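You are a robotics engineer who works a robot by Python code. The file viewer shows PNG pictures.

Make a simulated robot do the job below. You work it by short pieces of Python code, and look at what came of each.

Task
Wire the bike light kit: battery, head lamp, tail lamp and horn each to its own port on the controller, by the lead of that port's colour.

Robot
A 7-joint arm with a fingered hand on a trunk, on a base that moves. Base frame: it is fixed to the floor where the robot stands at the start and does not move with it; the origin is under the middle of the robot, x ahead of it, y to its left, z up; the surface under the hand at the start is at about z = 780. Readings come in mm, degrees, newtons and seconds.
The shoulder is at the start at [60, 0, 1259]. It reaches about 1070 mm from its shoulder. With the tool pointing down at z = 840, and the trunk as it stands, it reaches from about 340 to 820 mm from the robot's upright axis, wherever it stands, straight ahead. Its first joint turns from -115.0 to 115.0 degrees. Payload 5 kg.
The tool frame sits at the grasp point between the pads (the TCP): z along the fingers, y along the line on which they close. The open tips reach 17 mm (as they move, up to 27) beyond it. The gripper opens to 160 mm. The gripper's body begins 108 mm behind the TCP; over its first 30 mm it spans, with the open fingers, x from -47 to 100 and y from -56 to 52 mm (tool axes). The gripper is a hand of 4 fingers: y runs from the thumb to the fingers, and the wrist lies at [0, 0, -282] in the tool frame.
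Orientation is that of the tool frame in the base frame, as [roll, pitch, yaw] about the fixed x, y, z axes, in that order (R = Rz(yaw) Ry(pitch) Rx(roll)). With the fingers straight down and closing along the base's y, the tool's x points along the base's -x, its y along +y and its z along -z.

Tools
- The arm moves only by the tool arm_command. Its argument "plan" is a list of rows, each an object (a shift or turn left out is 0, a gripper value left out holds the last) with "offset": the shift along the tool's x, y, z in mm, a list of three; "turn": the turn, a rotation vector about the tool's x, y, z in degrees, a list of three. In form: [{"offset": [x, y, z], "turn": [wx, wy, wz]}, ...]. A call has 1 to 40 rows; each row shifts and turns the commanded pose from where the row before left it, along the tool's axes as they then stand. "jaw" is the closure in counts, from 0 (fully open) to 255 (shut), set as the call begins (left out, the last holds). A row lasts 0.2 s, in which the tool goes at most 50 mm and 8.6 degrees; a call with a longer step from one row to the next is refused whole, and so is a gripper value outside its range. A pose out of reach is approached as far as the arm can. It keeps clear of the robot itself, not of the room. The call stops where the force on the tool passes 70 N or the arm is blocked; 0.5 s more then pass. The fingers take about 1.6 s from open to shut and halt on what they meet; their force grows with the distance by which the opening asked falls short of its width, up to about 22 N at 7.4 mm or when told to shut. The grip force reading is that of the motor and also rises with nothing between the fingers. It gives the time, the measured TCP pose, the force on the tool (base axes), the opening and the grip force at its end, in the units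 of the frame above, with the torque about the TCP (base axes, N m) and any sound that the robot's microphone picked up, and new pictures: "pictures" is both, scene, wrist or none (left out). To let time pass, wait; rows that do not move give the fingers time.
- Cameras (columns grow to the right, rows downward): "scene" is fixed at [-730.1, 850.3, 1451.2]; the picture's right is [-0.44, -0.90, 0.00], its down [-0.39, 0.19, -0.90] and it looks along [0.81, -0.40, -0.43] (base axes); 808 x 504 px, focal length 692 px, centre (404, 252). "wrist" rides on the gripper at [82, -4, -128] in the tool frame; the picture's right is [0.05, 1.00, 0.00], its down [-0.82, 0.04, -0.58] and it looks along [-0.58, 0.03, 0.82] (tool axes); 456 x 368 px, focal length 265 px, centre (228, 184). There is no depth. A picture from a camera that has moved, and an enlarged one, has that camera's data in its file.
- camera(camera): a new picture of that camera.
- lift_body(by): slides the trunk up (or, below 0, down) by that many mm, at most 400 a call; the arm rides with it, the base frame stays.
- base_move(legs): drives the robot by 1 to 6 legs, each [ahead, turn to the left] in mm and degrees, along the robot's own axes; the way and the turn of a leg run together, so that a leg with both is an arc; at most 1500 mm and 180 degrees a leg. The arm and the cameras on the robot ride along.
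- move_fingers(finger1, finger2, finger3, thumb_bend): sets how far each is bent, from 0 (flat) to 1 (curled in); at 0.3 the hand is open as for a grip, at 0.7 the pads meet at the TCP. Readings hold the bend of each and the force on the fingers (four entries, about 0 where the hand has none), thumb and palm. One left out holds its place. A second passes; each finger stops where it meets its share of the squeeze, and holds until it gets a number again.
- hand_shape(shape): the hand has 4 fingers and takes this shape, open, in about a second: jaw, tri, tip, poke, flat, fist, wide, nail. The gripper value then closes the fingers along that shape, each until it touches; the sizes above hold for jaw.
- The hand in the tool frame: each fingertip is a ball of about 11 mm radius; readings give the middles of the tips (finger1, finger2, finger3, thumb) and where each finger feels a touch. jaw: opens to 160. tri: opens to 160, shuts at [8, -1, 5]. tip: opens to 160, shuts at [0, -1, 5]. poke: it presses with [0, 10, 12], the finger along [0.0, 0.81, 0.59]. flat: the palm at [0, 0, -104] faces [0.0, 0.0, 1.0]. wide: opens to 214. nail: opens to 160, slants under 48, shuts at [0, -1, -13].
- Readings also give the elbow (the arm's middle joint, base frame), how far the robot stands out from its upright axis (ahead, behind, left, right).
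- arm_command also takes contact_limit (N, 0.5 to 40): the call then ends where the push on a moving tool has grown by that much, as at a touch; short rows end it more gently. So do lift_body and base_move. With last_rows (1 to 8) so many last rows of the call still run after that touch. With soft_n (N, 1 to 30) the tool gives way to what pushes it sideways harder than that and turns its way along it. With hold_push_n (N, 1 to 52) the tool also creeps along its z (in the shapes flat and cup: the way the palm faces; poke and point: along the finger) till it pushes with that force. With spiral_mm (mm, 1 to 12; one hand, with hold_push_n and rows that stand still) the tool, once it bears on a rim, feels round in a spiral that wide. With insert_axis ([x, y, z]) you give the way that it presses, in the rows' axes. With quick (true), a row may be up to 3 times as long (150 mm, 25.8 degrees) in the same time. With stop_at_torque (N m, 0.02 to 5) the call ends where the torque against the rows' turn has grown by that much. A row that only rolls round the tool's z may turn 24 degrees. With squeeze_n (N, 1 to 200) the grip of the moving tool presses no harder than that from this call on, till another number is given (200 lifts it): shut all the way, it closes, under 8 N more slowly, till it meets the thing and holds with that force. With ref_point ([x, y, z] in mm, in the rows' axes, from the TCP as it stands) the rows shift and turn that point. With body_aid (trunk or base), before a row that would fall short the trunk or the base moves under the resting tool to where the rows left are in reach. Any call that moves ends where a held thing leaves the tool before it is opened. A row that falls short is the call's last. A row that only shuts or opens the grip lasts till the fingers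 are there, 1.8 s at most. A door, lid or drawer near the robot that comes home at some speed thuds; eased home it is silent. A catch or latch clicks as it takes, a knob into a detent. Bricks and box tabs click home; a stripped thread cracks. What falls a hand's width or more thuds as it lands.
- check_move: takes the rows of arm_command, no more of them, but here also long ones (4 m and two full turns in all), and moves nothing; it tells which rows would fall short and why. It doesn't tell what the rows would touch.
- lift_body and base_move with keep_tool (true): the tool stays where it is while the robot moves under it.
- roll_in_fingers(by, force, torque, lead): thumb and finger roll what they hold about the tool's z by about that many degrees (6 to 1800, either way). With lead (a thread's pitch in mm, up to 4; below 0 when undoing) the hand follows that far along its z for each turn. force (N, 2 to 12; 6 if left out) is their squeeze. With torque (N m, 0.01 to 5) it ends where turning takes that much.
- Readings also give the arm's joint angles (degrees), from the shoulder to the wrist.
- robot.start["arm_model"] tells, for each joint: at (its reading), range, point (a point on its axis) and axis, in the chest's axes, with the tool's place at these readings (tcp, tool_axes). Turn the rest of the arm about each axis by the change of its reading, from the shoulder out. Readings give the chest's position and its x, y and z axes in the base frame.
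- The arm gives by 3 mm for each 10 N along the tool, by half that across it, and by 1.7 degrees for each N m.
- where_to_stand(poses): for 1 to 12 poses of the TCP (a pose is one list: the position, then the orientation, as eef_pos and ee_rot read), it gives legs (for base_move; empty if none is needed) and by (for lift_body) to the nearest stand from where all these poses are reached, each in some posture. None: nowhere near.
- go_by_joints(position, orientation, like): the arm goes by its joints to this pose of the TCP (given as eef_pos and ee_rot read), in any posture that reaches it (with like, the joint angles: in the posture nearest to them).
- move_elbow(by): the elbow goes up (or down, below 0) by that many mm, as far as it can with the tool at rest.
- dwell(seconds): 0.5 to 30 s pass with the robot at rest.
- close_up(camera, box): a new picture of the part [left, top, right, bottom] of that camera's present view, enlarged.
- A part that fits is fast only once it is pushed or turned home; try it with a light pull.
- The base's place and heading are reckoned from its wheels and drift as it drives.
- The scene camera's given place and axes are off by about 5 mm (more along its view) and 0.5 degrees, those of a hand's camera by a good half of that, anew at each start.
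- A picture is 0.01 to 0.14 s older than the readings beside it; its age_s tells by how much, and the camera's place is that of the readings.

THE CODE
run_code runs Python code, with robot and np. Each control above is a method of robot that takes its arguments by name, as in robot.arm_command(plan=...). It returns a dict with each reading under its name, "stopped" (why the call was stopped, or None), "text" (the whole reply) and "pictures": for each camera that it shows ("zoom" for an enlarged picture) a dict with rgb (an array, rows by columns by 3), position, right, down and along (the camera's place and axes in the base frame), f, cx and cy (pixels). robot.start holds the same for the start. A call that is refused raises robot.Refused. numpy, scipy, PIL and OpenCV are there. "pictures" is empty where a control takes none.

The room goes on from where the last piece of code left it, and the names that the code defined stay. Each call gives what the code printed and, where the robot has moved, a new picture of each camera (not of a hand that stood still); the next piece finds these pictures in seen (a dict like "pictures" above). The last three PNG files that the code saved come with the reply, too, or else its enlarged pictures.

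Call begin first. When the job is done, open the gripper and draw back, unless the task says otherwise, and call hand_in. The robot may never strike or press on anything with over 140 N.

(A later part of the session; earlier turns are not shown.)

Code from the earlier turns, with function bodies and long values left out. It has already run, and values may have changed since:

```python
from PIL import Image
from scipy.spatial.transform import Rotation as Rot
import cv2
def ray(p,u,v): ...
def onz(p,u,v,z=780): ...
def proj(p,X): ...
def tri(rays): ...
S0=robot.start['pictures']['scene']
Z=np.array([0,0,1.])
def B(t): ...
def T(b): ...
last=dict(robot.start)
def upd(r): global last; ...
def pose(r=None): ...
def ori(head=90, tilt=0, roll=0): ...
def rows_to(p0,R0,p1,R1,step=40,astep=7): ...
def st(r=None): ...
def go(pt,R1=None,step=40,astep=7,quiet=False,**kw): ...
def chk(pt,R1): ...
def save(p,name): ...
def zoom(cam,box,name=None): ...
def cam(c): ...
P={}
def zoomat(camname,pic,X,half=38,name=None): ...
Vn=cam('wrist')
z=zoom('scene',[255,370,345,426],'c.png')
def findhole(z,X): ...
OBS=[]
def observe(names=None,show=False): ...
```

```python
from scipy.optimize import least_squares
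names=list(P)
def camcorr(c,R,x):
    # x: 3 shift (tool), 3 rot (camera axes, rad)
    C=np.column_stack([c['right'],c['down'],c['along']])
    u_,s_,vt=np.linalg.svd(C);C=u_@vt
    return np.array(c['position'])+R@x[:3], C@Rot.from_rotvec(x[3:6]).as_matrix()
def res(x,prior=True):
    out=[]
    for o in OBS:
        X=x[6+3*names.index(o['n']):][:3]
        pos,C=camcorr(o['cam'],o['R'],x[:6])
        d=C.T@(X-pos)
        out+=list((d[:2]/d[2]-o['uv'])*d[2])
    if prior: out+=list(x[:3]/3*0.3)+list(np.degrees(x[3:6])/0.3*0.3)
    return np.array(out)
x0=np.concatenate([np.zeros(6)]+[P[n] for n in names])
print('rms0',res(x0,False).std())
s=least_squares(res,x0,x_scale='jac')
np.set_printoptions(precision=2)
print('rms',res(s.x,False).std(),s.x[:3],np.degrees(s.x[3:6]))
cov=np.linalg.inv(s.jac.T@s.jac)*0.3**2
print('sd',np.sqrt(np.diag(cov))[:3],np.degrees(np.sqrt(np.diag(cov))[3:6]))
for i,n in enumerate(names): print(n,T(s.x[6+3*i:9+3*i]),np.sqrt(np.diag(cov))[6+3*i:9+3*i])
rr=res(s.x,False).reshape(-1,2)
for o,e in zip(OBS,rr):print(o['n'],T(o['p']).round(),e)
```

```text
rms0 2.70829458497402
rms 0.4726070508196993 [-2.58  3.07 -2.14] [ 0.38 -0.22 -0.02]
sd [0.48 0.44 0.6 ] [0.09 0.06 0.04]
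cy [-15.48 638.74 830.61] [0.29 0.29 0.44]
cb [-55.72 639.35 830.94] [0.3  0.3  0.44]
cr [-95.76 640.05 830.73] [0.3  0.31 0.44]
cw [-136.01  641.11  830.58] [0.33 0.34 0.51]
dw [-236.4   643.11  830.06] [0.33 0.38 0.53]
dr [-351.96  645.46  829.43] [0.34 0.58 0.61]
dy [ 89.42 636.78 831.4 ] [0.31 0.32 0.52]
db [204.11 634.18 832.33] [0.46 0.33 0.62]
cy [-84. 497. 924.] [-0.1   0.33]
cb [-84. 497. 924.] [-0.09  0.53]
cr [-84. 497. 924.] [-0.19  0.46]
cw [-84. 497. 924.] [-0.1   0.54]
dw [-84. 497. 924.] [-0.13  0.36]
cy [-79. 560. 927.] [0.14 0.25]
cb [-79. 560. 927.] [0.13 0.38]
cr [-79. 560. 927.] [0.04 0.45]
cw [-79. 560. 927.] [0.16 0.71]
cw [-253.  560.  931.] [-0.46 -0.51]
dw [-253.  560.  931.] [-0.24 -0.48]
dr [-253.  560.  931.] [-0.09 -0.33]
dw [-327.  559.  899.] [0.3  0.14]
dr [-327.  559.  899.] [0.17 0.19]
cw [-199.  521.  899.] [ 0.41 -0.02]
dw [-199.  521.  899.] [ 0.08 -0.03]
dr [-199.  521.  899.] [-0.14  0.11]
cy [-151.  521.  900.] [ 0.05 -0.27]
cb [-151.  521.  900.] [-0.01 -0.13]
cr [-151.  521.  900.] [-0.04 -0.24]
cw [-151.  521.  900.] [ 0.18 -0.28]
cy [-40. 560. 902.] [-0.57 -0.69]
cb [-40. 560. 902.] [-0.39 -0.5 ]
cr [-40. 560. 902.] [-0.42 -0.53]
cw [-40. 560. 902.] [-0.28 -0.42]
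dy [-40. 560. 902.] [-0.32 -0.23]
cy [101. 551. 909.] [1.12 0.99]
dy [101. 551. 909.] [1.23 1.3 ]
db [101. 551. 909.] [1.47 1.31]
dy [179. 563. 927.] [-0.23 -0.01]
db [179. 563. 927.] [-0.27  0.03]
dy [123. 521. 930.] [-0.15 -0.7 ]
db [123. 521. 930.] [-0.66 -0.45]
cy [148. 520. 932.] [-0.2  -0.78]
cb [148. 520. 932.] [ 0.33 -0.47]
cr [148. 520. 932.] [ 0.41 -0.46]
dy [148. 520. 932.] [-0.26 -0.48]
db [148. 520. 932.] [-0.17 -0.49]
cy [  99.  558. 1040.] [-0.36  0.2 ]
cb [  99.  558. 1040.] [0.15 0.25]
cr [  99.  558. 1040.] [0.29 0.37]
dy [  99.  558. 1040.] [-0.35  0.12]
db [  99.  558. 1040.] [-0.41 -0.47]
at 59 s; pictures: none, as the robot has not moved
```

```python
CAL=s.x[:6].copy()
for i,n in enumerate(names):P[n]=s.x[6+3*i:9+3*i].copy()
ANG=np.radians(-45.66)
U=np.array([np.cos(ANG),np.sin(ANG),0]);V=np.array([-np.sin(ANG),np.cos(ANG),0]);TB=np.column_stack([U,V,Z])
for n in P:print(n,T(P[n]))
def fix(z,R=None):
    if R is None:R=pose()[1]
    pos,C=camcorr(z,R,CAL)
    q=dict(z);q.update(position=pos,right=C[:,0],down=C[:,1],along=C[:,2]);return q
def wz(box,name=None): return fix(zoom('wrist',box,name))
def wc(): return fix(cam('wrist'))
pt=np.array([-150,480,1030.]);d=pt-T(S0['position']);d/=np.linalg.norm(d)
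hd=np.degrees(np.arctan2(d[1],d[0]));tl=np.degrees(np.arcsin(d[2]));print(hd,tl)
go(pt,ori(hd,tl),jaw=233)
r=upd(robot.dwell(seconds=0.5))
p,R=pose()
Sx=cam('scene')
HZ=zoomat('scene',Sx,p+R@[0,20,-80],130,'a.png')
print(last['fingertips'])
```

```text
cy [-28.4  638.29 830.61]
cb [-68.65 638.09 830.94]
cr [-108.7   637.98  830.73]
cw [-148.96  638.22  830.58]
dw [-249.37  638.19  830.06]
dr [-364.96  638.21  829.43]
dy [ 76.51 638.46 831.4 ]
db [191.23 638.19 832.33]
22.840168430126774 -21.842590906962272
t 61.6 T [-150.32  482.74 1028.5 ] rot [-179.6, -21.9, 156.4] F(T) [-0.85 -0.29  0.1 ] w 27.1 gf 0.0 ff [0.0, 0.0, 0.1, 0.1, 0.1, 0.0] q [-26.6, 33.6, 34.9, 114.3, -7.8, 47.9, -25.2]   
[[30.2, 118.0, -8.8], [0.5, 7.7, 3.4], [-29.8, 121.0, -10.8], [0.4, -17.0, 2.8]]
at 62 s; pictures: scene, wrist, a.png
```

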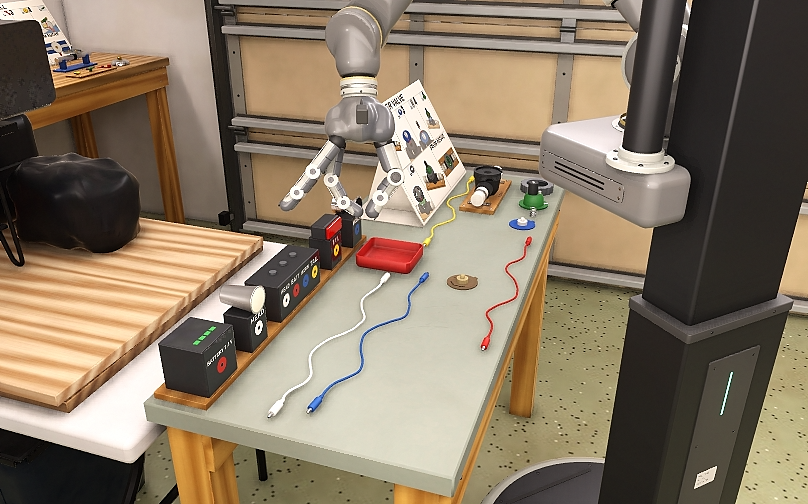

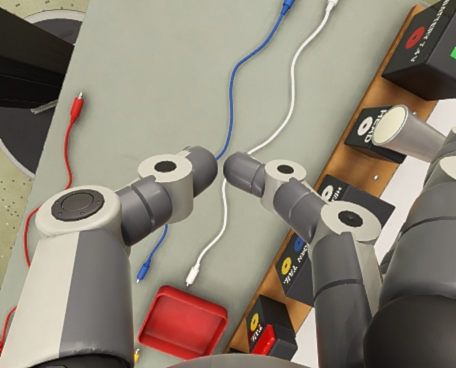

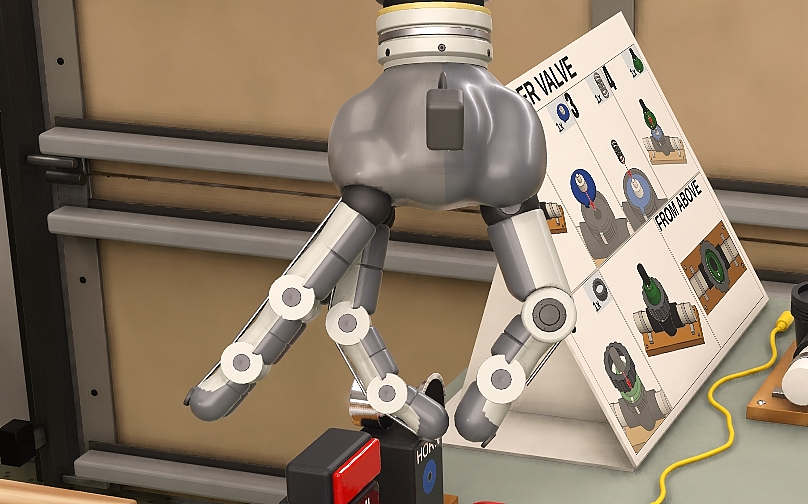

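```python
def tool_yz(z,u,v,x=0):
    p,R=pose();o,d=ray(z,u,v);o=R.T@(o-p);d=R.T@d
    return o+d*(x-o[0])/d[0]
for n,(u,v,x) in dict(f1tip=(207,402,30),f1dip=(242,363,40),f1pip=(291,297,42),f1mcp=(365,200,30),f2tip=(430,421,0),f2dip=(386,393,10),f2pip=(347,322,12),thtip=(474,421,0),thip=(500,378,12),thmp=(547,314,14),thbase=(512,205,0)).items():
    print(n,tool_yz(HZ,u,v,x))
for i in range(3):
    r=upd(robot.dwell(seconds=0.5));print(r['fingertips'],r['grip_width'],r['bend'])
r=upd(robot.move_fingers(finger3=1.0));print(r['fingertips'],r['grip_width'],r['bend'],r['shape'])
r=upd(robot.dwell(seconds=1));print(r['fingertips'],r['grip_width'],r['bend'],r['finger forces'])
HZ2=zoomat('scene',Sx,p+R@[0,20,-80],130,'a.png')
```

```text
f1tip [ 30.   121.83  -4.33]
f1dip [ 40.   102.42 -23.44]
f1pip [ 42.    76.65 -55.82]
f1mcp [  30.     38.74 -104.47]
f2tip [0.   9.69 8.28]
f2dip [10.   31.86 -6.85]
f2pip [ 12.    50.77 -43.89]
thtip [  0.   -13.36   8.85]
thip [ 12.   -27.45 -13.2 ]
thmp [ 14.   -52.61 -45.63]
thbase [   0.    -36.23 -103.21]
[[29.9, 124.9, -14.7], [0.7, 18.6, 6.2], [-30.2, 124.8, -14.5], [0.1, -20.0, 4.1]] 14.3 [0.01, 0.66, 0.01, 0.66]
[[29.9, 124.9, -14.7], [0.6, 18.0, 6.5], [-30.2, 124.8, -14.5], [0.1, -20.0, 4.1]] 14.2 [0.01, 0.66, 0.01, 0.66]
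[[29.9, 124.9, -14.7], [0.6, 18.0, 6.5], [-30.2, 124.8, -14.5], [0.1, -20.0, 4.1]] 14.2 [0.01, 0.66, 0.01, 0.66]
[[29.9, 124.9, -14.7], [0.6, 18.0, 6.5], [-29.7, 86.7, 7.7], [0.1, -20.0, 4.1]] 133.7 [0.01, 0.66, 0.32, 0.66] fingers
[[29.9, 124.9, -14.7], [0.6, 18.0, 6.5], [-29.9, 44.2, 14.9], [0.1, -20.0, 4.1]] 133.7 [0.01, 0.66, 0.51, 0.66] [0.0, 0.0, 0.0, 0.0, 0.1, 0.0]
at 66 s; pictures: scene, wrist, a.png
```

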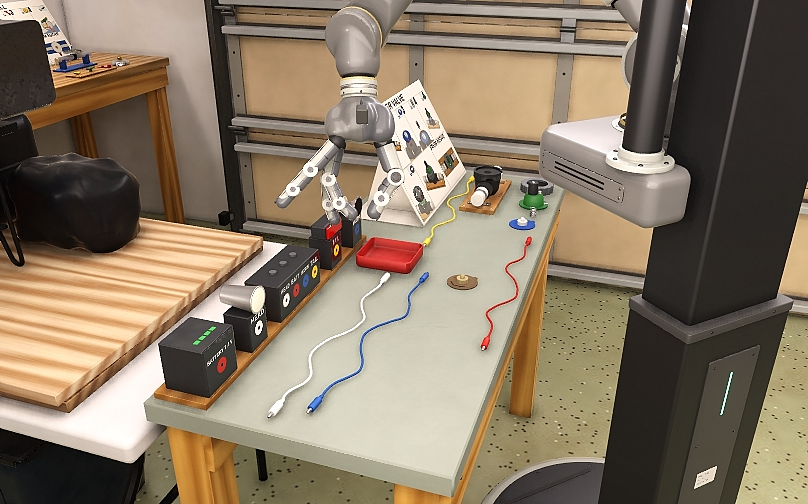

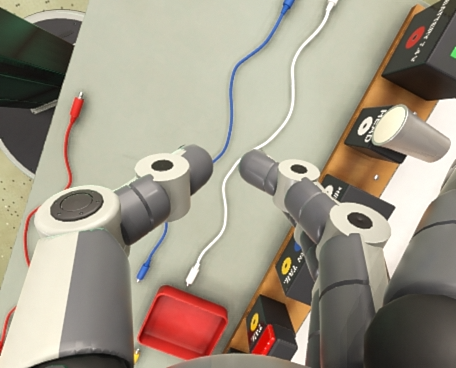

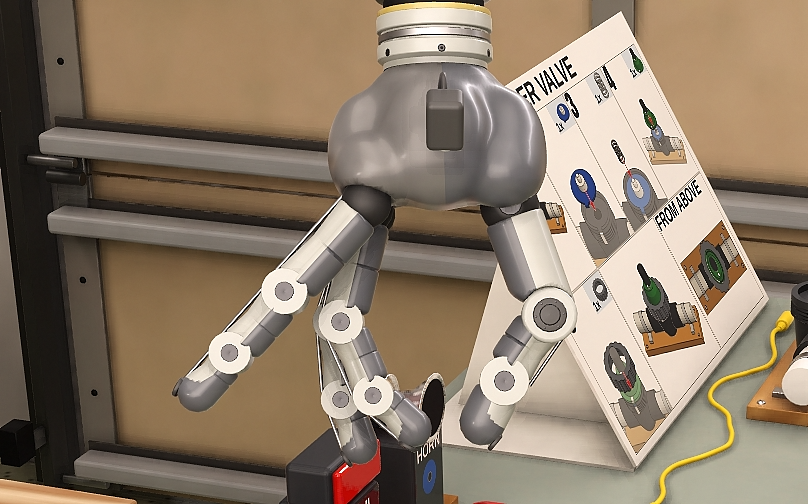

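```python
for i in range(5):
    r=upd(robot.dwell(seconds=1));print(r['fingertips'],r['grip_width'],r['bend'],r['finger forces'])
HZ2=zoomat('scene',Sx,p+R@[0,20,-80],130,'a.png')
```

```text
[[29.9, 124.9, -14.7], [0.6, 18.0, 6.5], [-30.0, 6.4, 7.3], [0.1, -20.0, 4.1]] 133.8 [0.01, 0.66, 0.71, 0.66] [0.0, 0.0, 0.0, 0.1, 0.0, 0.0]
[[29.9, 124.9, -14.7], [0.6, 18.0, 6.5], [-30.0, -15.5, -6.8], [0.1, -20.0, 4.1]] 133.8 [0.01, 0.66, 0.81, 0.66] [0.0, 0.0, 0.1, 0.0, 0.0, 0.0]
[[29.9, 124.9, -14.7], [0.6, 18.0, 6.5], [-29.5, -22.6, -18.2], [0.1, -20.0, 4.1]] 133.8 [0.01, 0.66, 0.86, 0.66] [0.0, 0.0, 0.1, 0.1, 0.1, 0.1]
[[29.9, 124.9, -14.7], [0.6, 18.0, 6.5], [-29.9, -25.9, -31.9], [0.1, -20.0, 4.1]] 133.8 [0.01, 0.66, 0.91, 0.66] [0.0, 0.0, 0.0, 0.0, 0.1, 0.1]
[[29.9, 124.9, -14.7], [0.6, 18.0, 6.5], [-30.5, -26.4, -44.3], [0.1, -20.0, 4.1]] 133.8 [0.01, 0.66, 0.96, 0.66] [0.0, 0.1, 0.0, 0.0, 0.0, 0.1]
at 71 s; pictures: scene, wrist, a.png
```

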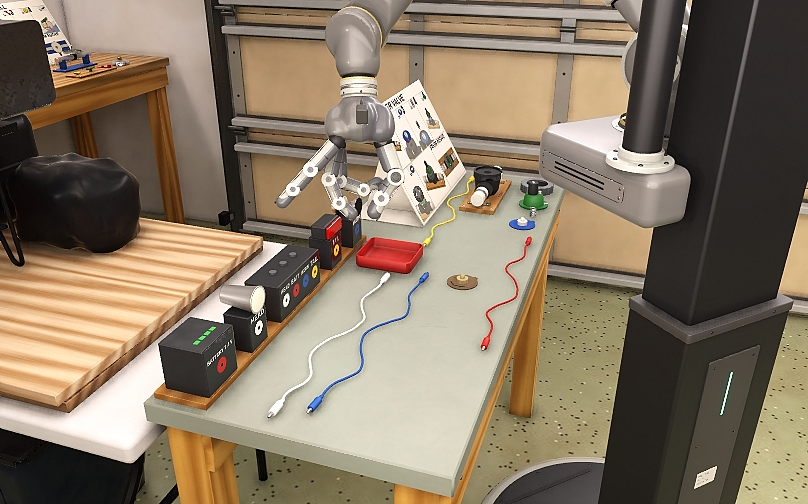

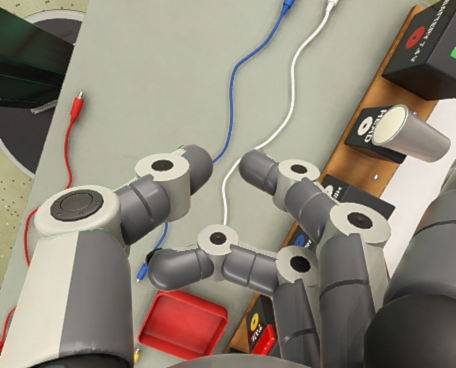

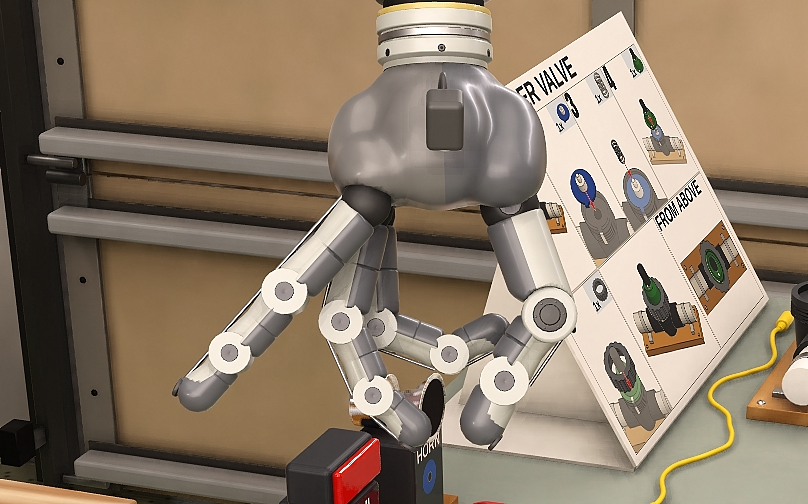

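```python
r=upd(robot.hand_shape(shape='tip'))
r=upd(robot.dwell(seconds=1.5));print(r['fingertips'])
def topview(pic,name,z=790,u0=-480,u1=420,v0=220,v1=740,s=1.5):
    uu,vv=np.meshgrid(np.arange(u0,u1,1/s),np.arange(v1,v0,-1/s))
    X=uu[...,None]*U+vv[...,None]*V+z*Z
    d=X-pic['position'];zz=d@pic['along']
    mx=(pic['cx']+pic['f']*(d@pic['right'])/zz-0.5).astype(np.float32);my=(pic['cy']+pic['f']*(d@pic['down'])/zz-0.5).astype(np.float32)
    mx[zz<=0]=-1
    im=cv2.remap(np.ascontiguousarray(pic['rgb']),mx,my,cv2.INTER_CUBIC)
    g=100 if u1-u0>400 else (50 if u1-u0>150 else 10)
    for u in range(int(np.ceil(u0/g))*g,int(u1),g):
        x=int((u-u0)*s);im[::4,x]=(0,255,255);cv2.putText(im,str(u),(x+2,12),0,0.4,(0,255,255),1)
    for v in range(int(np.ceil(v0/g))*g,int(v1),g):
        y=min(int((v1-v)*s),im.shape[0]-1);im[y,::4]=(0,255,255);cv2.putText(im,str(v),(2,y-2),0,0.4,(0,255,255),1)
    if name:Image.fromarray(im).save(name)
    return im
go([-200,520,1100],ori(90,-20));upd(robot.dwell(seconds=0.5))
A1=wc();topview(A1,'a.png')
Al=wz([200,100,400,260],'b.png')
go([150,500,1100],ori(90,-20));upd(robot.dwell(seconds=0.5))
A2=wc();topview(A2,'c.png',u0=-150,u1=750)
```

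```text
[[29.9, 124.9, -14.7], [0.1, 89.7, 6.8], [-30.5, 124.6, -14.5], [0.0, -92.6, 3.7]]
t 76.2 T [-200.32  520.14 1100.8 ] rot [-179.9, -19.8, -135.3] F(T) [0.71 0.15 0.  ] w 159.8 gf 0.0 ff [0.1, 0.0, 0.0, 0.0, 0.1, 0.0] q [-41.1, 44.2, 40.2, 84.5, -44.7, 92.9, -79.6]   
t 79.0 T [ 148.51  496.65 1099.3 ] rot [-179.9, -20.1, -135.5] F(T) [-0.35  0.07  0.7 ] w 159.8 gf 0.0 ff [0.0, 0.1, 0.1, 0.0, 0.1, 0.1] q [-6.8, 34.3, 35.1, 98.3, -47.3, 89.1, -110.7]
at 80 s; pictures: scene, wrist, a.png, b.png, c.png
```

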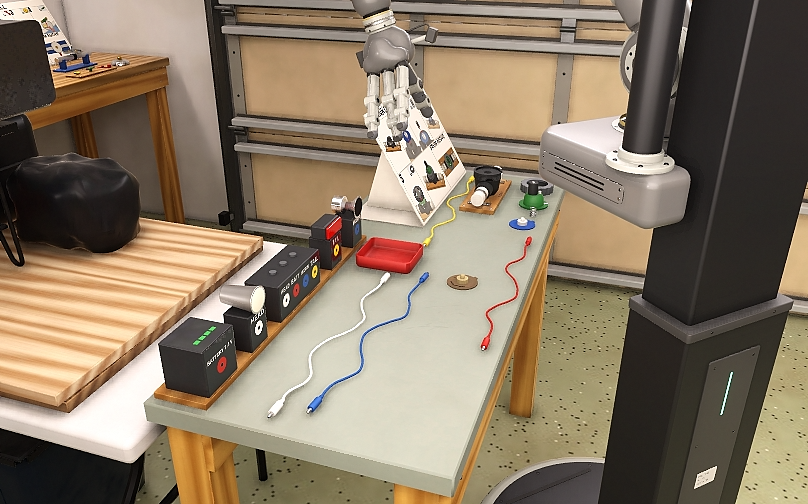

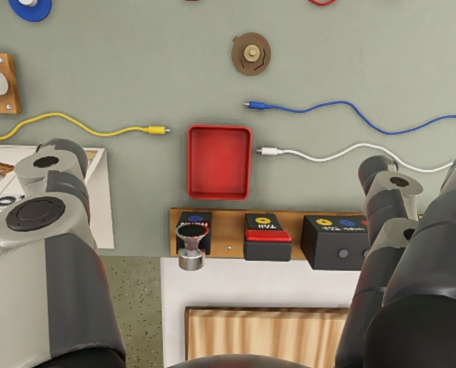

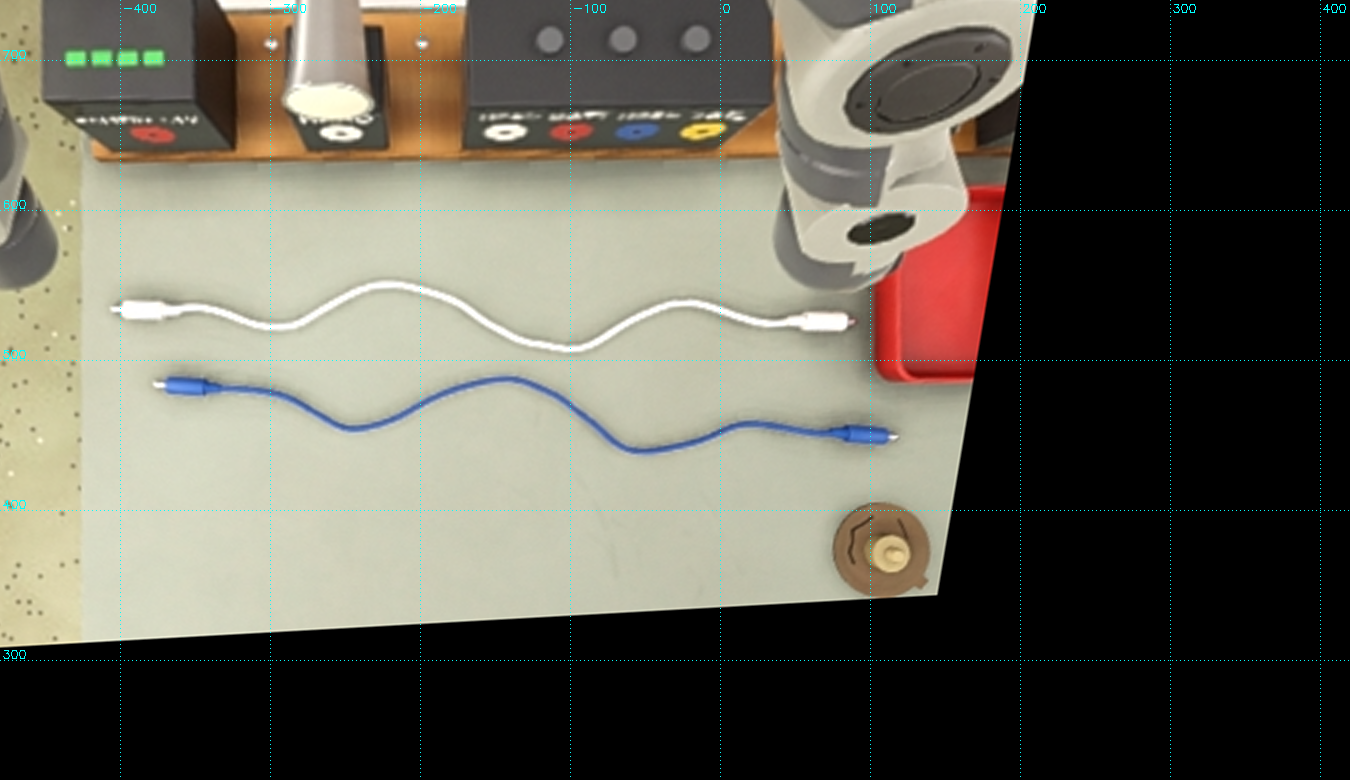

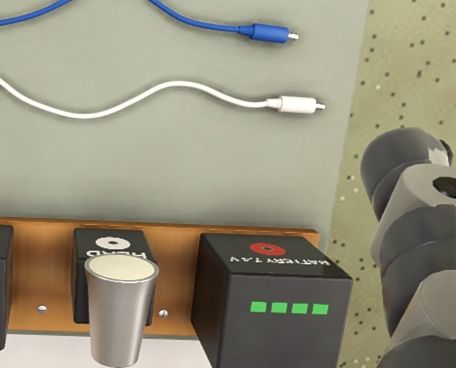

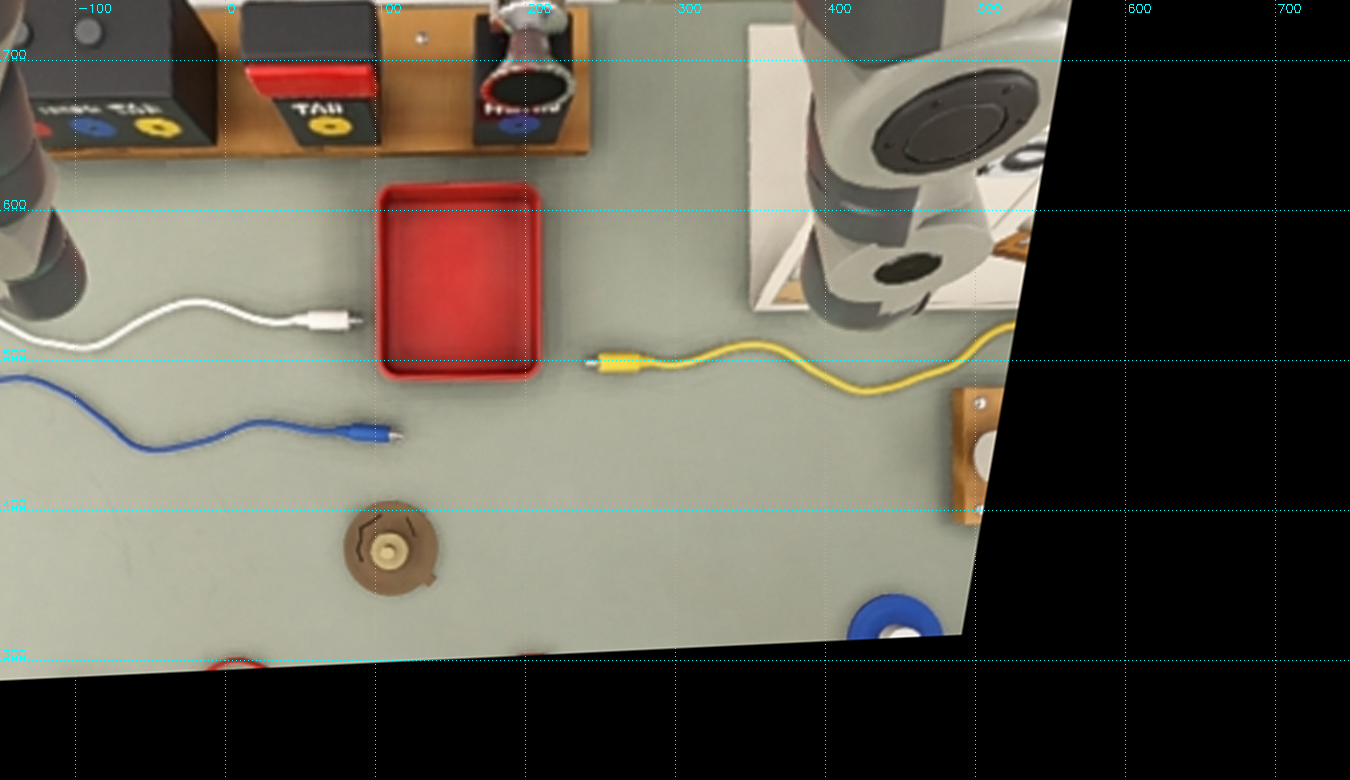

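```python
Ar=wz([165,195,305,280],'a.png')
Sr=zoom('scene',[290,185,425,269],'b.png')
Sl=zoom('scene',[170,275,320,380],'c.png')
for n in P: print(n,proj(Sr,P[n]),proj(Sl,P[n]),proj(Ar,P[n]))
```

```text
cy [158.4  495.67] [747.04 -34.96] [520.01 133.36]
cb [103.87 548.63] [703.31   7.51] [596.24 135.8 ]
cr [ 46.59 605.56] [657.38  53.17] [671.29 137.98]
cw [-15.17 665.53] [607.85 101.27] [746.28 140.82]
dw [-182.69  831.02] [473.5  233.98] [931.62 146.63]
dr [-408.43 1053.9 ] [292.46 412.72] [1141.89  153.29]
dy [289.16 365.34] [ 851.92 -139.48] [320.78 127.53]
db [416.12 239.91] [ 953.73 -240.07] [ 99.47 120.29]
at 80 s; pictures: a.png, b.png, c.png
```

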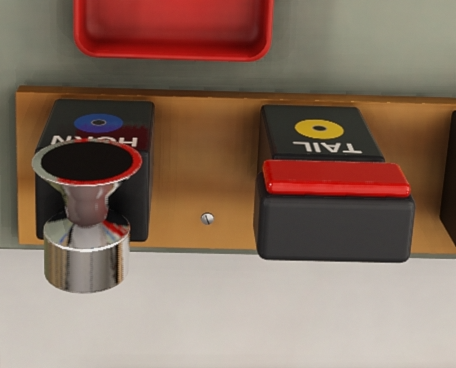

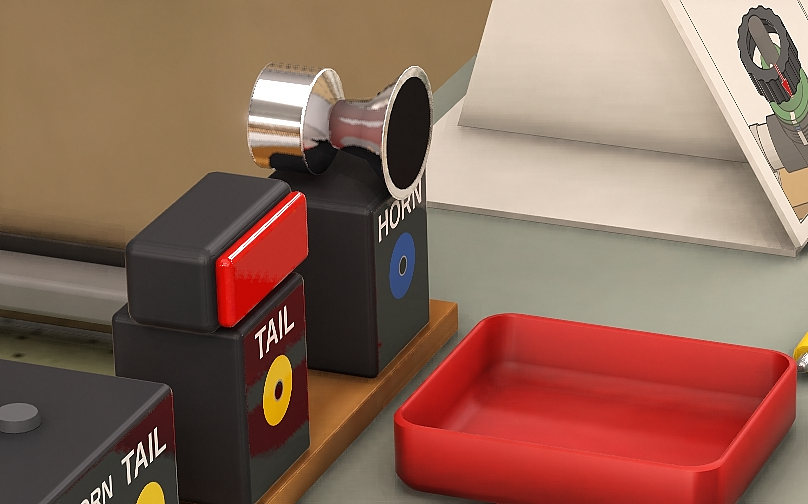

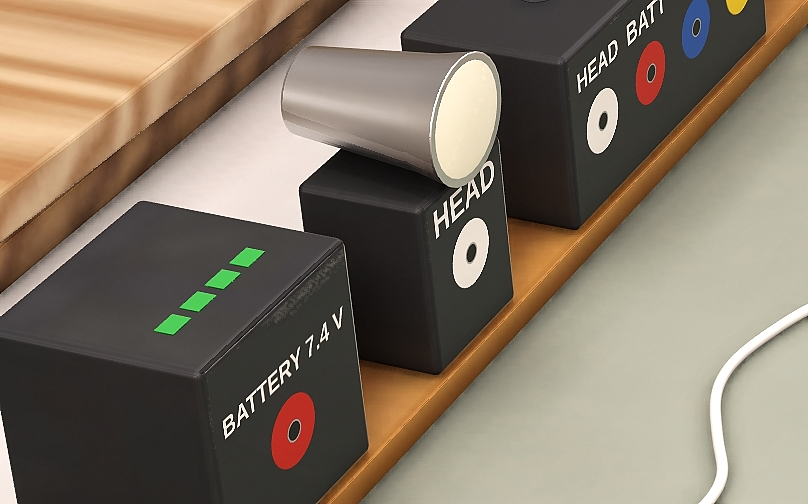

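```python
sobs=[(Sr,'dy',278.5,390.5),(Sr,'db',403,265.5),(Sl,'dr',294,431),(Sl,'dw',471.5,253),(Sl,'cw',603,121),(Sl,'cr',651,73),(Sl,'cb',696.5,27.5)]
sobs=[(z,P[n],u,v) for z,n,u,v in sobs]
def sfix(z,x=None):
    x=SC if x is None else x
    pos,C=camcorr(z,np.eye(3),x);q=dict(z);q.update(position=pos,right=C[:,0],down=C[:,1],along=C[:,2]);return q
def sres(x):
    out=[]
    for z,X,u,v in sobs:
        q=sfix(z,x);out+=list((proj(q,X)-[u,v])/z['f']*np.linalg.norm(X-q['position']))
    return np.array(out+list(x[:3]/8*0.4)+list(np.degrees(x[3:])/0.6*0.4))
s2=least_squares(sres,np.zeros(6),x_scale=[1,1,1,.001,.001,.001]);SC=s2.x
print(SC[:3],np.degrees(SC[3:]),sres(SC))
def sz(box,name=None):return sfix(zoom('scene',box,name))
def sc():return sfix(cam('scene'))
Sr_,Sl_=sfix(Sr),sfix(Sl)
for n,z1_,a,z2_,b in [('horn',Sr_,(407,132),Ar,(87,162)),('tail_TL',Sr_,(230,259),Ar,(411,184)),('tail_TR',Sr_,(305,194),Ar,(266,181)),('lamp',Sl_,(466,119),Al,(122,268)),('batTL',Sl_,(203,377),Al,(353,275)),('batTR',Sl_,(345,240),Al,(224,261)),('tailbox_TR',Sr_,(303,273),Ar,(262,158))]:
    X,e=tri([ray(z1_,*a),ray(z2_,*b)]);print(n,T(X),e)
X,e=tri([ray(Sr_,492,315),ray(Ar,81,57)]);print('tray',T(X),e)
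X,e=tri([ray(Sr_,401,424),ray(Ar,265,57)]);print('tray',T(X),e)
X,e=tri([ray(Sr_,458,303),ray(Ar,17,92)]);print('board',T(X),e)
```

```text
[-7.92  7.23  4.69] [0.33 0.31 0.29] [-0.16  0.04 -0.04 -0.02 -0.2   0.06 -0.13  0.05  0.05 -0.05  0.31 -0.04  0.17 -0.05 -0.4   0.36  0.23  0.22  0.2   0.19]
horn [191.37 635.46 886.95] [0.7073210265639738, 0.7073210265640787]
tail_TL [ 44.85 638.68 894.79] [0.46928534463211896, 0.46928534463212873]
tail_TR [110.11 639.94 893.07] [0.11266105582444202, 0.11266105582440795]
lamp [-248.95  634.52  885.25] [0.17687376748798198, 0.17687376748790754]
batTL [-405.4   637.33  875.63] [1.4256583532815825, 1.4256583532815592]
batTR [-319.72  635.53  874.67] [5.03369631372413, 5.0336963137240645]
tailbox_TR [109.46 642.17 862.69] [0.2737626919912378, 0.27376269199147907]
tray [203.86 609.42 811.18] [1.783803422360941, 1.7838034223608814]
tray [106.13 606.18 810.36] [1.6482913526209324, 1.6482913526208933]
board [240.68 637.2  796.29] [0.6121899812304336, 0.612189981230505]
at 80 s; pictures: none, as the robot has not moved
```

```python
def handpts(open_=0,idle='both'):
    o=open_
    ch=[('f2',[([0,17.5+o,6],11),([0,39+o*.8,-9],12),([0,54+o*.5,-46],13),([0,38,-108],13)]),
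        ('th',[([0,-19-o,4],11.5),([0,-31-o*.8,-17],14),([0,-53-o*.5,-50],16),([0,-36,-108],16)])]
    for nm,x in(('f1',30),('f3',-30)):
        if idle in('both','sq'):ch.append((nm,[([x,109,-3.5],11),([x,94,-24],12),([x,72,-58],13),([x,38,-108],13)]))
        if idle in('both','rel'):ch.append((nm,[([x,125,-14.7],11),([x,108,-33],12),([x,80,-63],13),([x,38,-108],13)]))
    ch.append(('palm',[([-22,30,-130],28),([25,30,-130],28),([15,-30,-130],28),([-15,-30,-130],28),([0,0,-170],45),([0,0,-290],50)]))
    ch.append(('cam',[([60,-4,-130],10),([88,-4,-130],20)]))
    pts=[];rs=[];nm_=[]
    for nm,c in ch:
        for (a,ra),(b,rb) in zip(c[:-1],c[1:]):
            for t in np.linspace(0,1,7):
                pts.append(np.array(a)*(1-t)+np.array(b)*t);rs.append(ra*(1-t)+rb*t);nm_.append(nm)
    return np.array(pts),np.array(rs),nm_
ZT=786
BOX={'bat':[-408,-322,638,720,ZT,876],'hbox':[-279,-220,638,700,ZT,863],'lamp':[-275,-223,633,710,860,911],'ctl':[-175,-2,638,720,ZT,871],
'tail':[42,112,637,700,ZT,896],'hornb':[163,220,638,700,ZT,863],'horn':[165,218,634,705,861,914],'board':[-418,243,630,735,ZT,797],'tray':[100,208,484,614,ZT,812],
'disc':[78,142,342,406,ZT,792],'disck':[97,122,360,386,ZT,808],'card':[345,800,528,725,ZT,1060],'valve':[485,720,390,482,ZT,880],'dia':[412,480,282,346,ZT,808],'table':[-425,820,232,740,700,ZT]}
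def clear(pt,R,open_=0,idle='both',extra={},skip=(),top=3):
    pts,rs,nm=handpts(open_,idle)
    W=(pts@R.T)@TB+np.array(pt)
    out=[]
    for k,b in {**BOX,**extra}.items():
        if k in skip:continue
        lo=np.array(b[0::2]);hi=np.array(b[1::2])
        q=np.maximum(lo-W,W-hi);d=np.linalg.norm(np.maximum(q,0),axis=1)+np.minimum(q.max(1),0)-rs
        for part in set(nm):
            dd=min(d[i] for i in range(len(nm)) if nm[i]==part);out.append((round(float(dd),1),k,part))
    return sorted(out)[:top]
def plugbox(n):
    t=T(P[n]);return [t[0]-6,t[0]+6,t[1]-45,t[1],t[2]-6,t[2]+6]
print(ori(90,0,20)[:,1]@Z)
prev={'cr':['cw'],'cb':['cr'],'cy':['cb']}
for n in ['dr','dw','cw','cr','cy','dy','db']:
    for tl,rl in [(15,25),(20,25),(20,35),(25,25),(25,35),(30,30)]:
        R=ori(90,tl,rl);pt=T(P[n])+[0,-18,0]-T(R@[0,-1,8])
        print(n,tl,rl,clear(pt,R,3,extra={k:plugbox(k) for k in prev.get(n,[])},top=4))
```

```text
0.34202014332566866
dr 15 25 [(7.3, 'bat', 'f2'), (7.3, 'bat', 'th'), (17.1, 'lamp', 'th'), (17.6, 'board', 'th')]
dr 20 25 [(7.5, 'bat', 'f2'), (7.7, 'bat', 'th'), (17.7, 'board', 'th'), (21.7, 'lamp', 'th')]
dr 20 35 [(7.5, 'bat', 'f2'), (7.7, 'bat', 'th'), (14.5, 'board', 'th'), (19.5, 'lamp', 'palm')]
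dr 25 25 [(7.6, 'bat', 'f2'), (8.0, 'bat', 'th'), (17.7, 'board', 'th'), (26.3, 'lamp', 'th')]
dr 25 35 [(7.6, 'bat', 'f2'), (8.0, 'bat', 'th'), (14.5, 'board', 'th'), (22.9, 'table', 'th')]
dr 30 30 [(7.8, 'bat', 'f2'), (8.3, 'bat', 'th'), (16.1, 'board', 'th'), (24.4, 'table', 'th')]
dw 15 25 [(4.9, 'lamp', 'f2'), (5.0, 'lamp', 'f3'), (6.6, 'bat', 'f3'), (7.3, 'hbox', 'f2')]
dw 20 25 [(6.0, 'lamp', 'f2'), (6.7, 'lamp', 'f3'), (7.5, 'hbox', 'f2'), (7.7, 'hbox', 'th')]
dw 20 35 [(4.0, 'lamp', 'f3'), (5.1, 'lamp', 'f2'), (7.5, 'hbox', 'f2'), (7.7, 'hbox', 'th')]
dw 25 25 [(7.0, 'lamp', 'f2'), (7.7, 'hbox', 'f2'), (8.0, 'hbox', 'th'), (9.9, 'lamp', 'f3')]
dw 25 35 [(5.9, 'lamp', 'f2'), (6.1, 'lamp', 'f3'), (7.7, 'hbox', 'f2'), (8.0, 'hbox', 'th')]
dw 30 30 [(7.3, 'lamp', 'f2'), (7.8, 'hbox', 'f2'), (8.3, 'hbox', 'th'), (10.5, 'lamp', 'f3')]
cw 15 25 [(-24.2, 'lamp', 'f3'), (7.3, 'ctl', 'f2'), (7.3, 'ctl', 'th'), (18.7, 'board', 'th')]
cw 20 25 [(-22.5, 'lamp', 'f3'), (7.5, 'ctl', 'f2'), (7.6, 'ctl', 'th'), (18.7, 'board', 'th')]
cw 20 35 [(-11.1, 'lamp', 'f3'), (7.5, 'ctl', 'f2'), (7.6, 'ctl', 'th'), (15.5, 'board', 'th')]
cw 25 25 [(-20.6, 'lamp', 'f3'), (7.6, 'ctl', 'f2'), (8.0, 'ctl', 'th'), (18.7, 'board', 'th')]
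cw 25 35 [(-9.4, 'lamp', 'f3'), (7.6, 'ctl', 'f2'), (8.0, 'ctl', 'th'), (15.6, 'board', 'th')]
cw 30 30 [(-14.8, 'lamp', 'f3'), (7.8, 'ctl', 'f2'), (8.3, 'ctl', 'th'), (17.1, 'board', 'th')]
cr 15 25 [(1.7, 'lamp', 'f3'), (4.8, 'cw', 'f2'), (7.5, 'ctl', 'f2'), (7.6, 'ctl', 'th')]
cr 20 25 [(2.6, 'lamp', 'f3'), (4.7, 'cw', 'f2'), (7.7, 'ctl', 'f2'), (7.9, 'ctl', 'th')]
cr 20 35 [(7.7, 'ctl', 'f2'), (7.9, 'ctl', 'th'), (8.5, 'cw', 'f2'), (15.8, 'board', 'th')]
cr 25 25 [(3.5, 'lamp', 'f3'), (4.6, 'cw', 'f2'), (7.9, 'ctl', 'f2'), (8.2, 'ctl', 'th')]
cr 25 35 [(7.9, 'ctl', 'f2'), (8.2, 'ctl', 'th'), (8.4, 'cw', 'f2'), (15.8, 'board', 'th')]
cr 30 30 [(6.5, 'cw', 'f2'), (8.0, 'ctl', 'f2'), (8.5, 'ctl', 'th'), (14.9, 'lamp', 'f3')]
cy 15 25 [(4.6, 'cb', 'f2'), (7.2, 'ctl', 'f2'), (7.2, 'ctl', 'th'), (12.2, 'ctl', 'f3')]
cy 20 25 [(4.5, 'cb', 'f2'), (7.4, 'ctl', 'f2'), (7.6, 'ctl', 'th'), (14.2, 'ctl', 'f3')]
cy 20 35 [(7.4, 'ctl', 'f2'), (7.6, 'ctl', 'th'), (8.3, 'cb', 'f2'), (15.5, 'board', 'th')]
cy 25 25 [(4.3, 'cb', 'f2'), (7.6, 'ctl', 'f2'), (7.9, 'ctl', 'th'), (16.0, 'ctl', 'f3')]
cy 25 35 [(7.6, 'ctl', 'f2'), (7.9, 'ctl', 'th'), (8.2, 'cb', 'f2'), (15.6, 'board', 'th')]
cy 30 30 [(6.2, 'cb', 'f2'), (7.7, 'ctl', 'f2'), (8.2, 'ctl', 'th'), (17.1, 'board', 'th')]
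dy 15 25 [(3.8, 'tray', 'th'), (6.1, 'tail', 'f2'), (6.1, 'tail', 'th'), (13.0, 'ctl', 'f3')]
dy 20 25 [(3.6, 'tray', 'th'), (6.2, 'tail', 'f2'), (6.4, 'tail', 'th'), (15.0, 'ctl', 'f3')]
dy 20 35 [(0.8, 'tray', 'th'), (6.2, 'tail', 'f2'), (6.4, 'tail', 'th'), (16.2, 'board', 'th')]
dy 25 25 [(3.4, 'tray', 'th'), (6.4, 'tail', 'f2'), (6.7, 'tail', 'th'), (16.8, 'ctl', 'f3')]
dy 25 35 [(0.4, 'tray', 'th'), (6.4, 'tail', 'f2'), (6.7, 'tail', 'th'), (16.2, 'board', 'th')]
dy 30 30 [(1.7, 'tray', 'th'), (6.5, 'tail', 'f2'), (7.0, 'tail', 'th'), (17.8, 'board', 'th')]
db 15 25 [(-11.1, 'tail', 'f3'), (-4.9, 'card', 'palm'), (4.1, 'horn', 'f3'), (4.8, 'tray', 'th')]
db 20 25 [(-9.1, 'tail', 'f3'), (-4.0, 'card', 'palm'), (4.6, 'tray', 'th'), (6.3, 'horn', 'f3')]
db 20 35 [(-43.6, 'card', 'palm'), (1.1, 'tray', 'th'), (3.4, 'horn', 'f3'), (5.7, 'tail', 'f3')]
db 25 25 [(-7.2, 'tail', 'f3'), (4.4, 'tray', 'th'), (5.3, 'card', 'palm'), (7.6, 'horn', 'f2')]
db 25 35 [(-21.9, 'card', 'palm'), (0.9, 'tray', 'th'), (5.6, 'horn', 'f3'), (6.6, 'horn', 'f2')]
db 30 30 [(1.9, 'tail', 'f3'), (2.4, 'tray', 'th'), (7.8, 'hornb', 'f2'), (7.9, 'horn', 'f2')]
at 80 s; pictures: none, as the robot has not moved
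```

```python
PIN=np.array([0.3,-1,5.2])
def pin(r=None):
    p,R=pose(r);return T(p+R@PIN)
def gop(pt,R=None,**kw):
    if R is None:R=pose()[1]
    return go(np.array(pt,float)-T(R@PIN),R,**kw)
def chkp(pts):
    p0,R0=pose();rows=[]
    for pt,R1 in pts:
        p1=B(pt)-R1@PIN;rr=rows_to(p0,R0,p1,R1,120,25);rows+=rr;p0,R0=p1,R1
    r=robot.check_move(plan=rows);print(len(rows),r['text'].split('fingertips')[0]);return r
chkp([([-200,480,1000],ori(130,10)),([-356,483,900],ori(180,30,3)),([-356,483,797],ori(180,30,3)),([-330,330,800],ori(190,30,3))])
chkp([([-200,480,1000],ori(130,10)),([-384,533,900],ori(180,30,3)),([-384,533,797],ori(180,30,3)),([-384,533,860],ori(180,30,3)),([-149,560,850],ori(90,30,30)),([-149,620,831],ori(90,30,52))])
for n in ['dr','dw','cw','cr','cb','cy','dy','db']:
    res_=[]
    for rl in range(0,65,5):
        R=ori(90,30,rl);pt=T(P[n])+[0,-18,0]-T(R@[0,-1,8])
        c=clear(pt,R,3,extra={k:plugbox(k) for k in prev.get(n,[])},top=1)[0];res_.append(f'{rl}:{c[0]}{c[1]}/{c[2]}')
    print(n,' '.join(res_))
```

```text
10 every row is in reach

14 every row is in reach

dr 0:7.8bat/f2 5:7.8bat/f2 10:7.8bat/f2 15:7.8bat/f2 20:7.8bat/f2 25:7.8bat/f2 30:7.8bat/f2 35:7.8bat/f2 40:7.8bat/f2 45:7.8bat/f2 50:7.8bat/f2 55:7.8bat/f2 60:6.2table/th
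dw 0:-13.4bat/f3 5:-13.4bat/f3 10:-13.3bat/f3 15:-4.4bat/f3 20:4.1bat/f3 25:7.8hbox/f2 30:7.3lamp/f2 35:6.7lamp/f2 40:6.3lamp/f2 45:5.9lamp/f2 50:5.5lamp/f2 55:5.3lamp/f2 60:5.1lamp/f2
cw 0:-13.8lamp/f3 5:-16.9lamp/f3 10:-18.5lamp/f3 15:-18.5lamp/f3 20:-18.5lamp/f3 25:-18.5lamp/f3 30:-14.8lamp/f3 35:-7.9lamp/f3 40:0.1lamp/f3 45:7.8ctl/f2 50:7.8ctl/f2 55:7.8ctl/f2 60:7.4table/th
cr 0:-12.6lamp/f3 5:-12.6lamp/f3 10:-12.6lamp/f3 15:-9.4lamp/f3 20:-3.2lamp/f3 25:4.4lamp/f3 30:6.5cw/f2 35:8.0ctl/f2 40:8.0ctl/f2 45:8.0ctl/f2 50:8.0ctl/f2 55:8.0ctl/f2 60:7.5table/th
cb 0:-10.2ctl/f3 5:-11.8ctl/f3 10:-7.4ctl/f3 15:-0.3cr/f2 20:2.1cr/f2 25:4.3cr/f2 30:6.4cr/f2 35:7.9ctl/f2 40:7.9ctl/f2 45:7.9ctl/f2 50:7.9ctl/f2 55:7.9ctl/f2 60:7.7table/th
cy 0:-13.5ctl/f3 5:-13.5ctl/f3 10:-7.7ctl/f3 15:-0.5cb/f2 20:1.9cb/f2 25:4.2cb/f2 30:6.2cb/f2 35:7.7ctl/f2 40:7.7ctl/f2 45:7.7ctl/f2 50:7.7ctl/f2 55:7.7ctl/f2 60:7.4table/th
dy 0:-13.7ctl/f3 5:-13.7ctl/f3 10:-6.9ctl/f3 15:2.0ctl/f3 20:4.8tray/th 25:3.2tray/th 30:1.7tray/th 35:0.0tray/th 40:-1.7tray/th 45:-3.7tray/th 50:-5.7tray/th 55:-11.6tray/th 60:-17.8tray/th
db 0:-14.4tail/f3 5:-14.4tail/f3 10:-14.4tail/f3 15:-14.4tail/f3 20:-13.6tail/f3 25:-5.6tail/f3 30:1.9tail/f3 35:-3.0card/palm 40:-12.8card/palm 45:-19.8card/palm 50:-27.2card/palm 55:-30.4card/palm 60:-36.9card/palm
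at 80 s; pictures: scene, wrist
```

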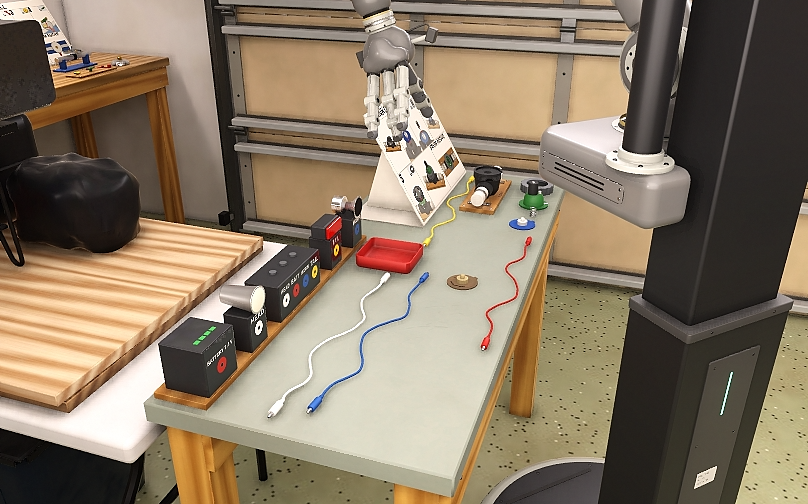

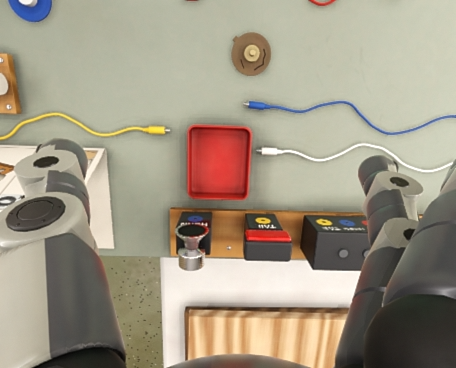

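```python
gop([-200,480,1000],ori(110,0),jaw=100,quiet=True)
gop([-356,470,880],ori(110,-10));upd(robot.dwell(seconds=0.5))
pic=wc()
def wat(X,half=38,name=None):
    pic=wc();return fix(zoomat('wrist',pic,B(X),half,name))
def sat(X,half=67,name=None):
    return sfix(zoomat('scene',sfix(S0),B(X),half,name))
Pb=wat([-356,483,792],45,'a.png')
Pw=wat([-384,533,792],45,'b.png')
Ps=sat([-370,510,792],67,'c.png')
```

```text
t 83.7 T [-360.51  466.39  887.2 ] rot [179.7, -9.8, -115.7] F(T) [-0.14 -0.28  0.  ] w 97.0 gf 0.0 ff [0.0, 0.1, 0.0, 0.1, 0.1, 0.1] q [-62.7, 62.9, 35.7, 83.4, -52.2, 64.2, -63.8]
at 84 s; pictures: scene, wrist, a.png, b.png, c.png
```

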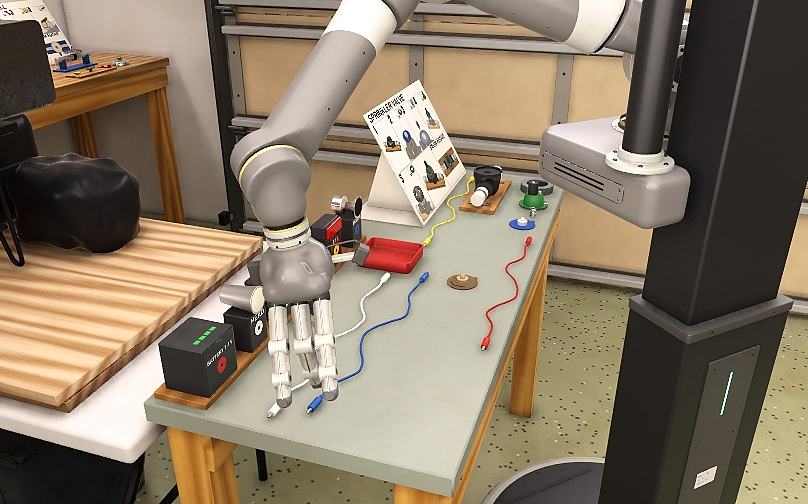

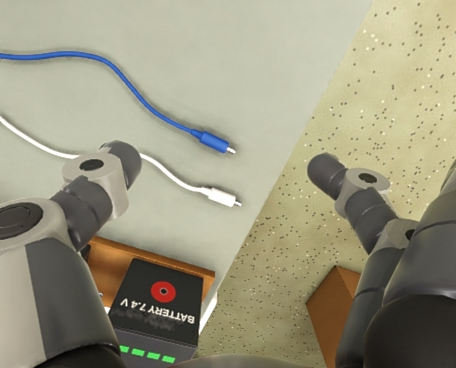

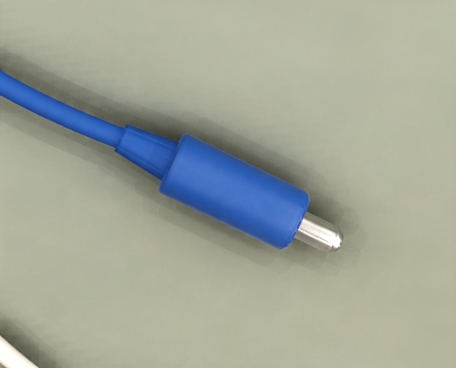

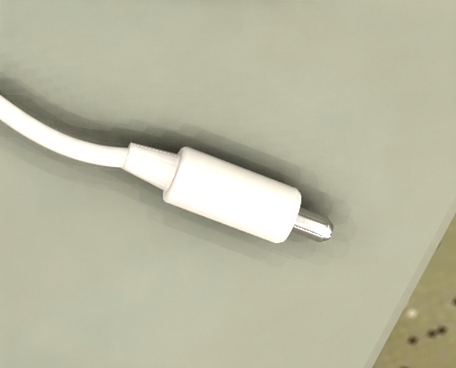

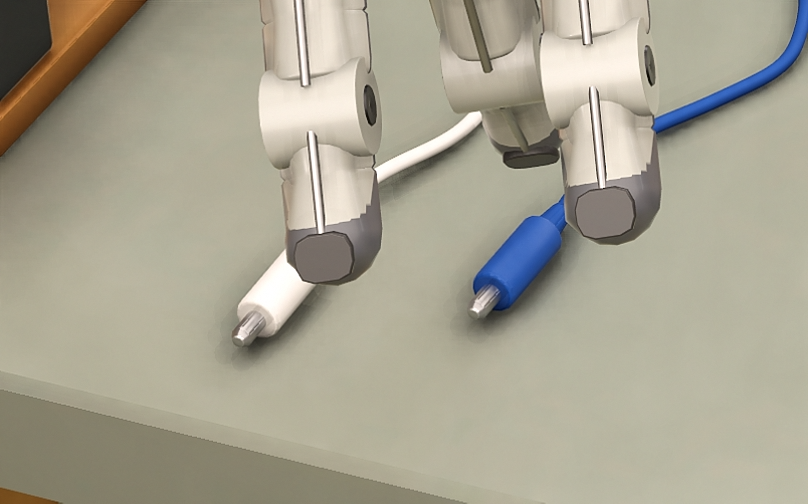

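```python
print(T(pose()[0]),pin())
Xb,e=tri([ray(Pb,341,242),ray(Ps,477,313)]);print(T(Xb),e)
Xw,e=tri([ray(Pw,331,232),ray(Ps,239,341)]);print(T(Xw),e)
X,e=tri([ray(Pb,341,242),ray(Al,298,37)]);print(T(X),e)
for zz in [792]:
    for q in [(341,242),(298,222),(173,163),(122,140),(188,135),(161,193),(307,212),(295,238)]:print(q,T(onz(Pb,*q,zz)))
```

```text
[-361.    466.45  886.8 ] [-359.69  465.66  881.72]
[-379.87  485.51  786.78] [1.2735066962133244, 1.273506696213505]
[-408.73  536.47  786.92] [1.0188601842748477, 1.0188601842747307]
[-378.59  484.92  790.42] [1.2722232772364503, 1.2722232772362396]
(341, 242) [-379.37  485.29  792.  ]
(298, 222) [-370.44  484.78  792.  ]
(173, 163) [-345.13  483.19  792.  ]
(122, 140) [-335.16  482.75  792.  ]
(188, 135) [-345.84  477.33  792.  ]
(161, 193) [-345.04  489.31  792.  ]
(307, 212) [-371.24  482.37  792.  ]
(295, 238) [-371.11  487.86  792.  ]
at 84 s; pictures: none, as the robot has not moved
```

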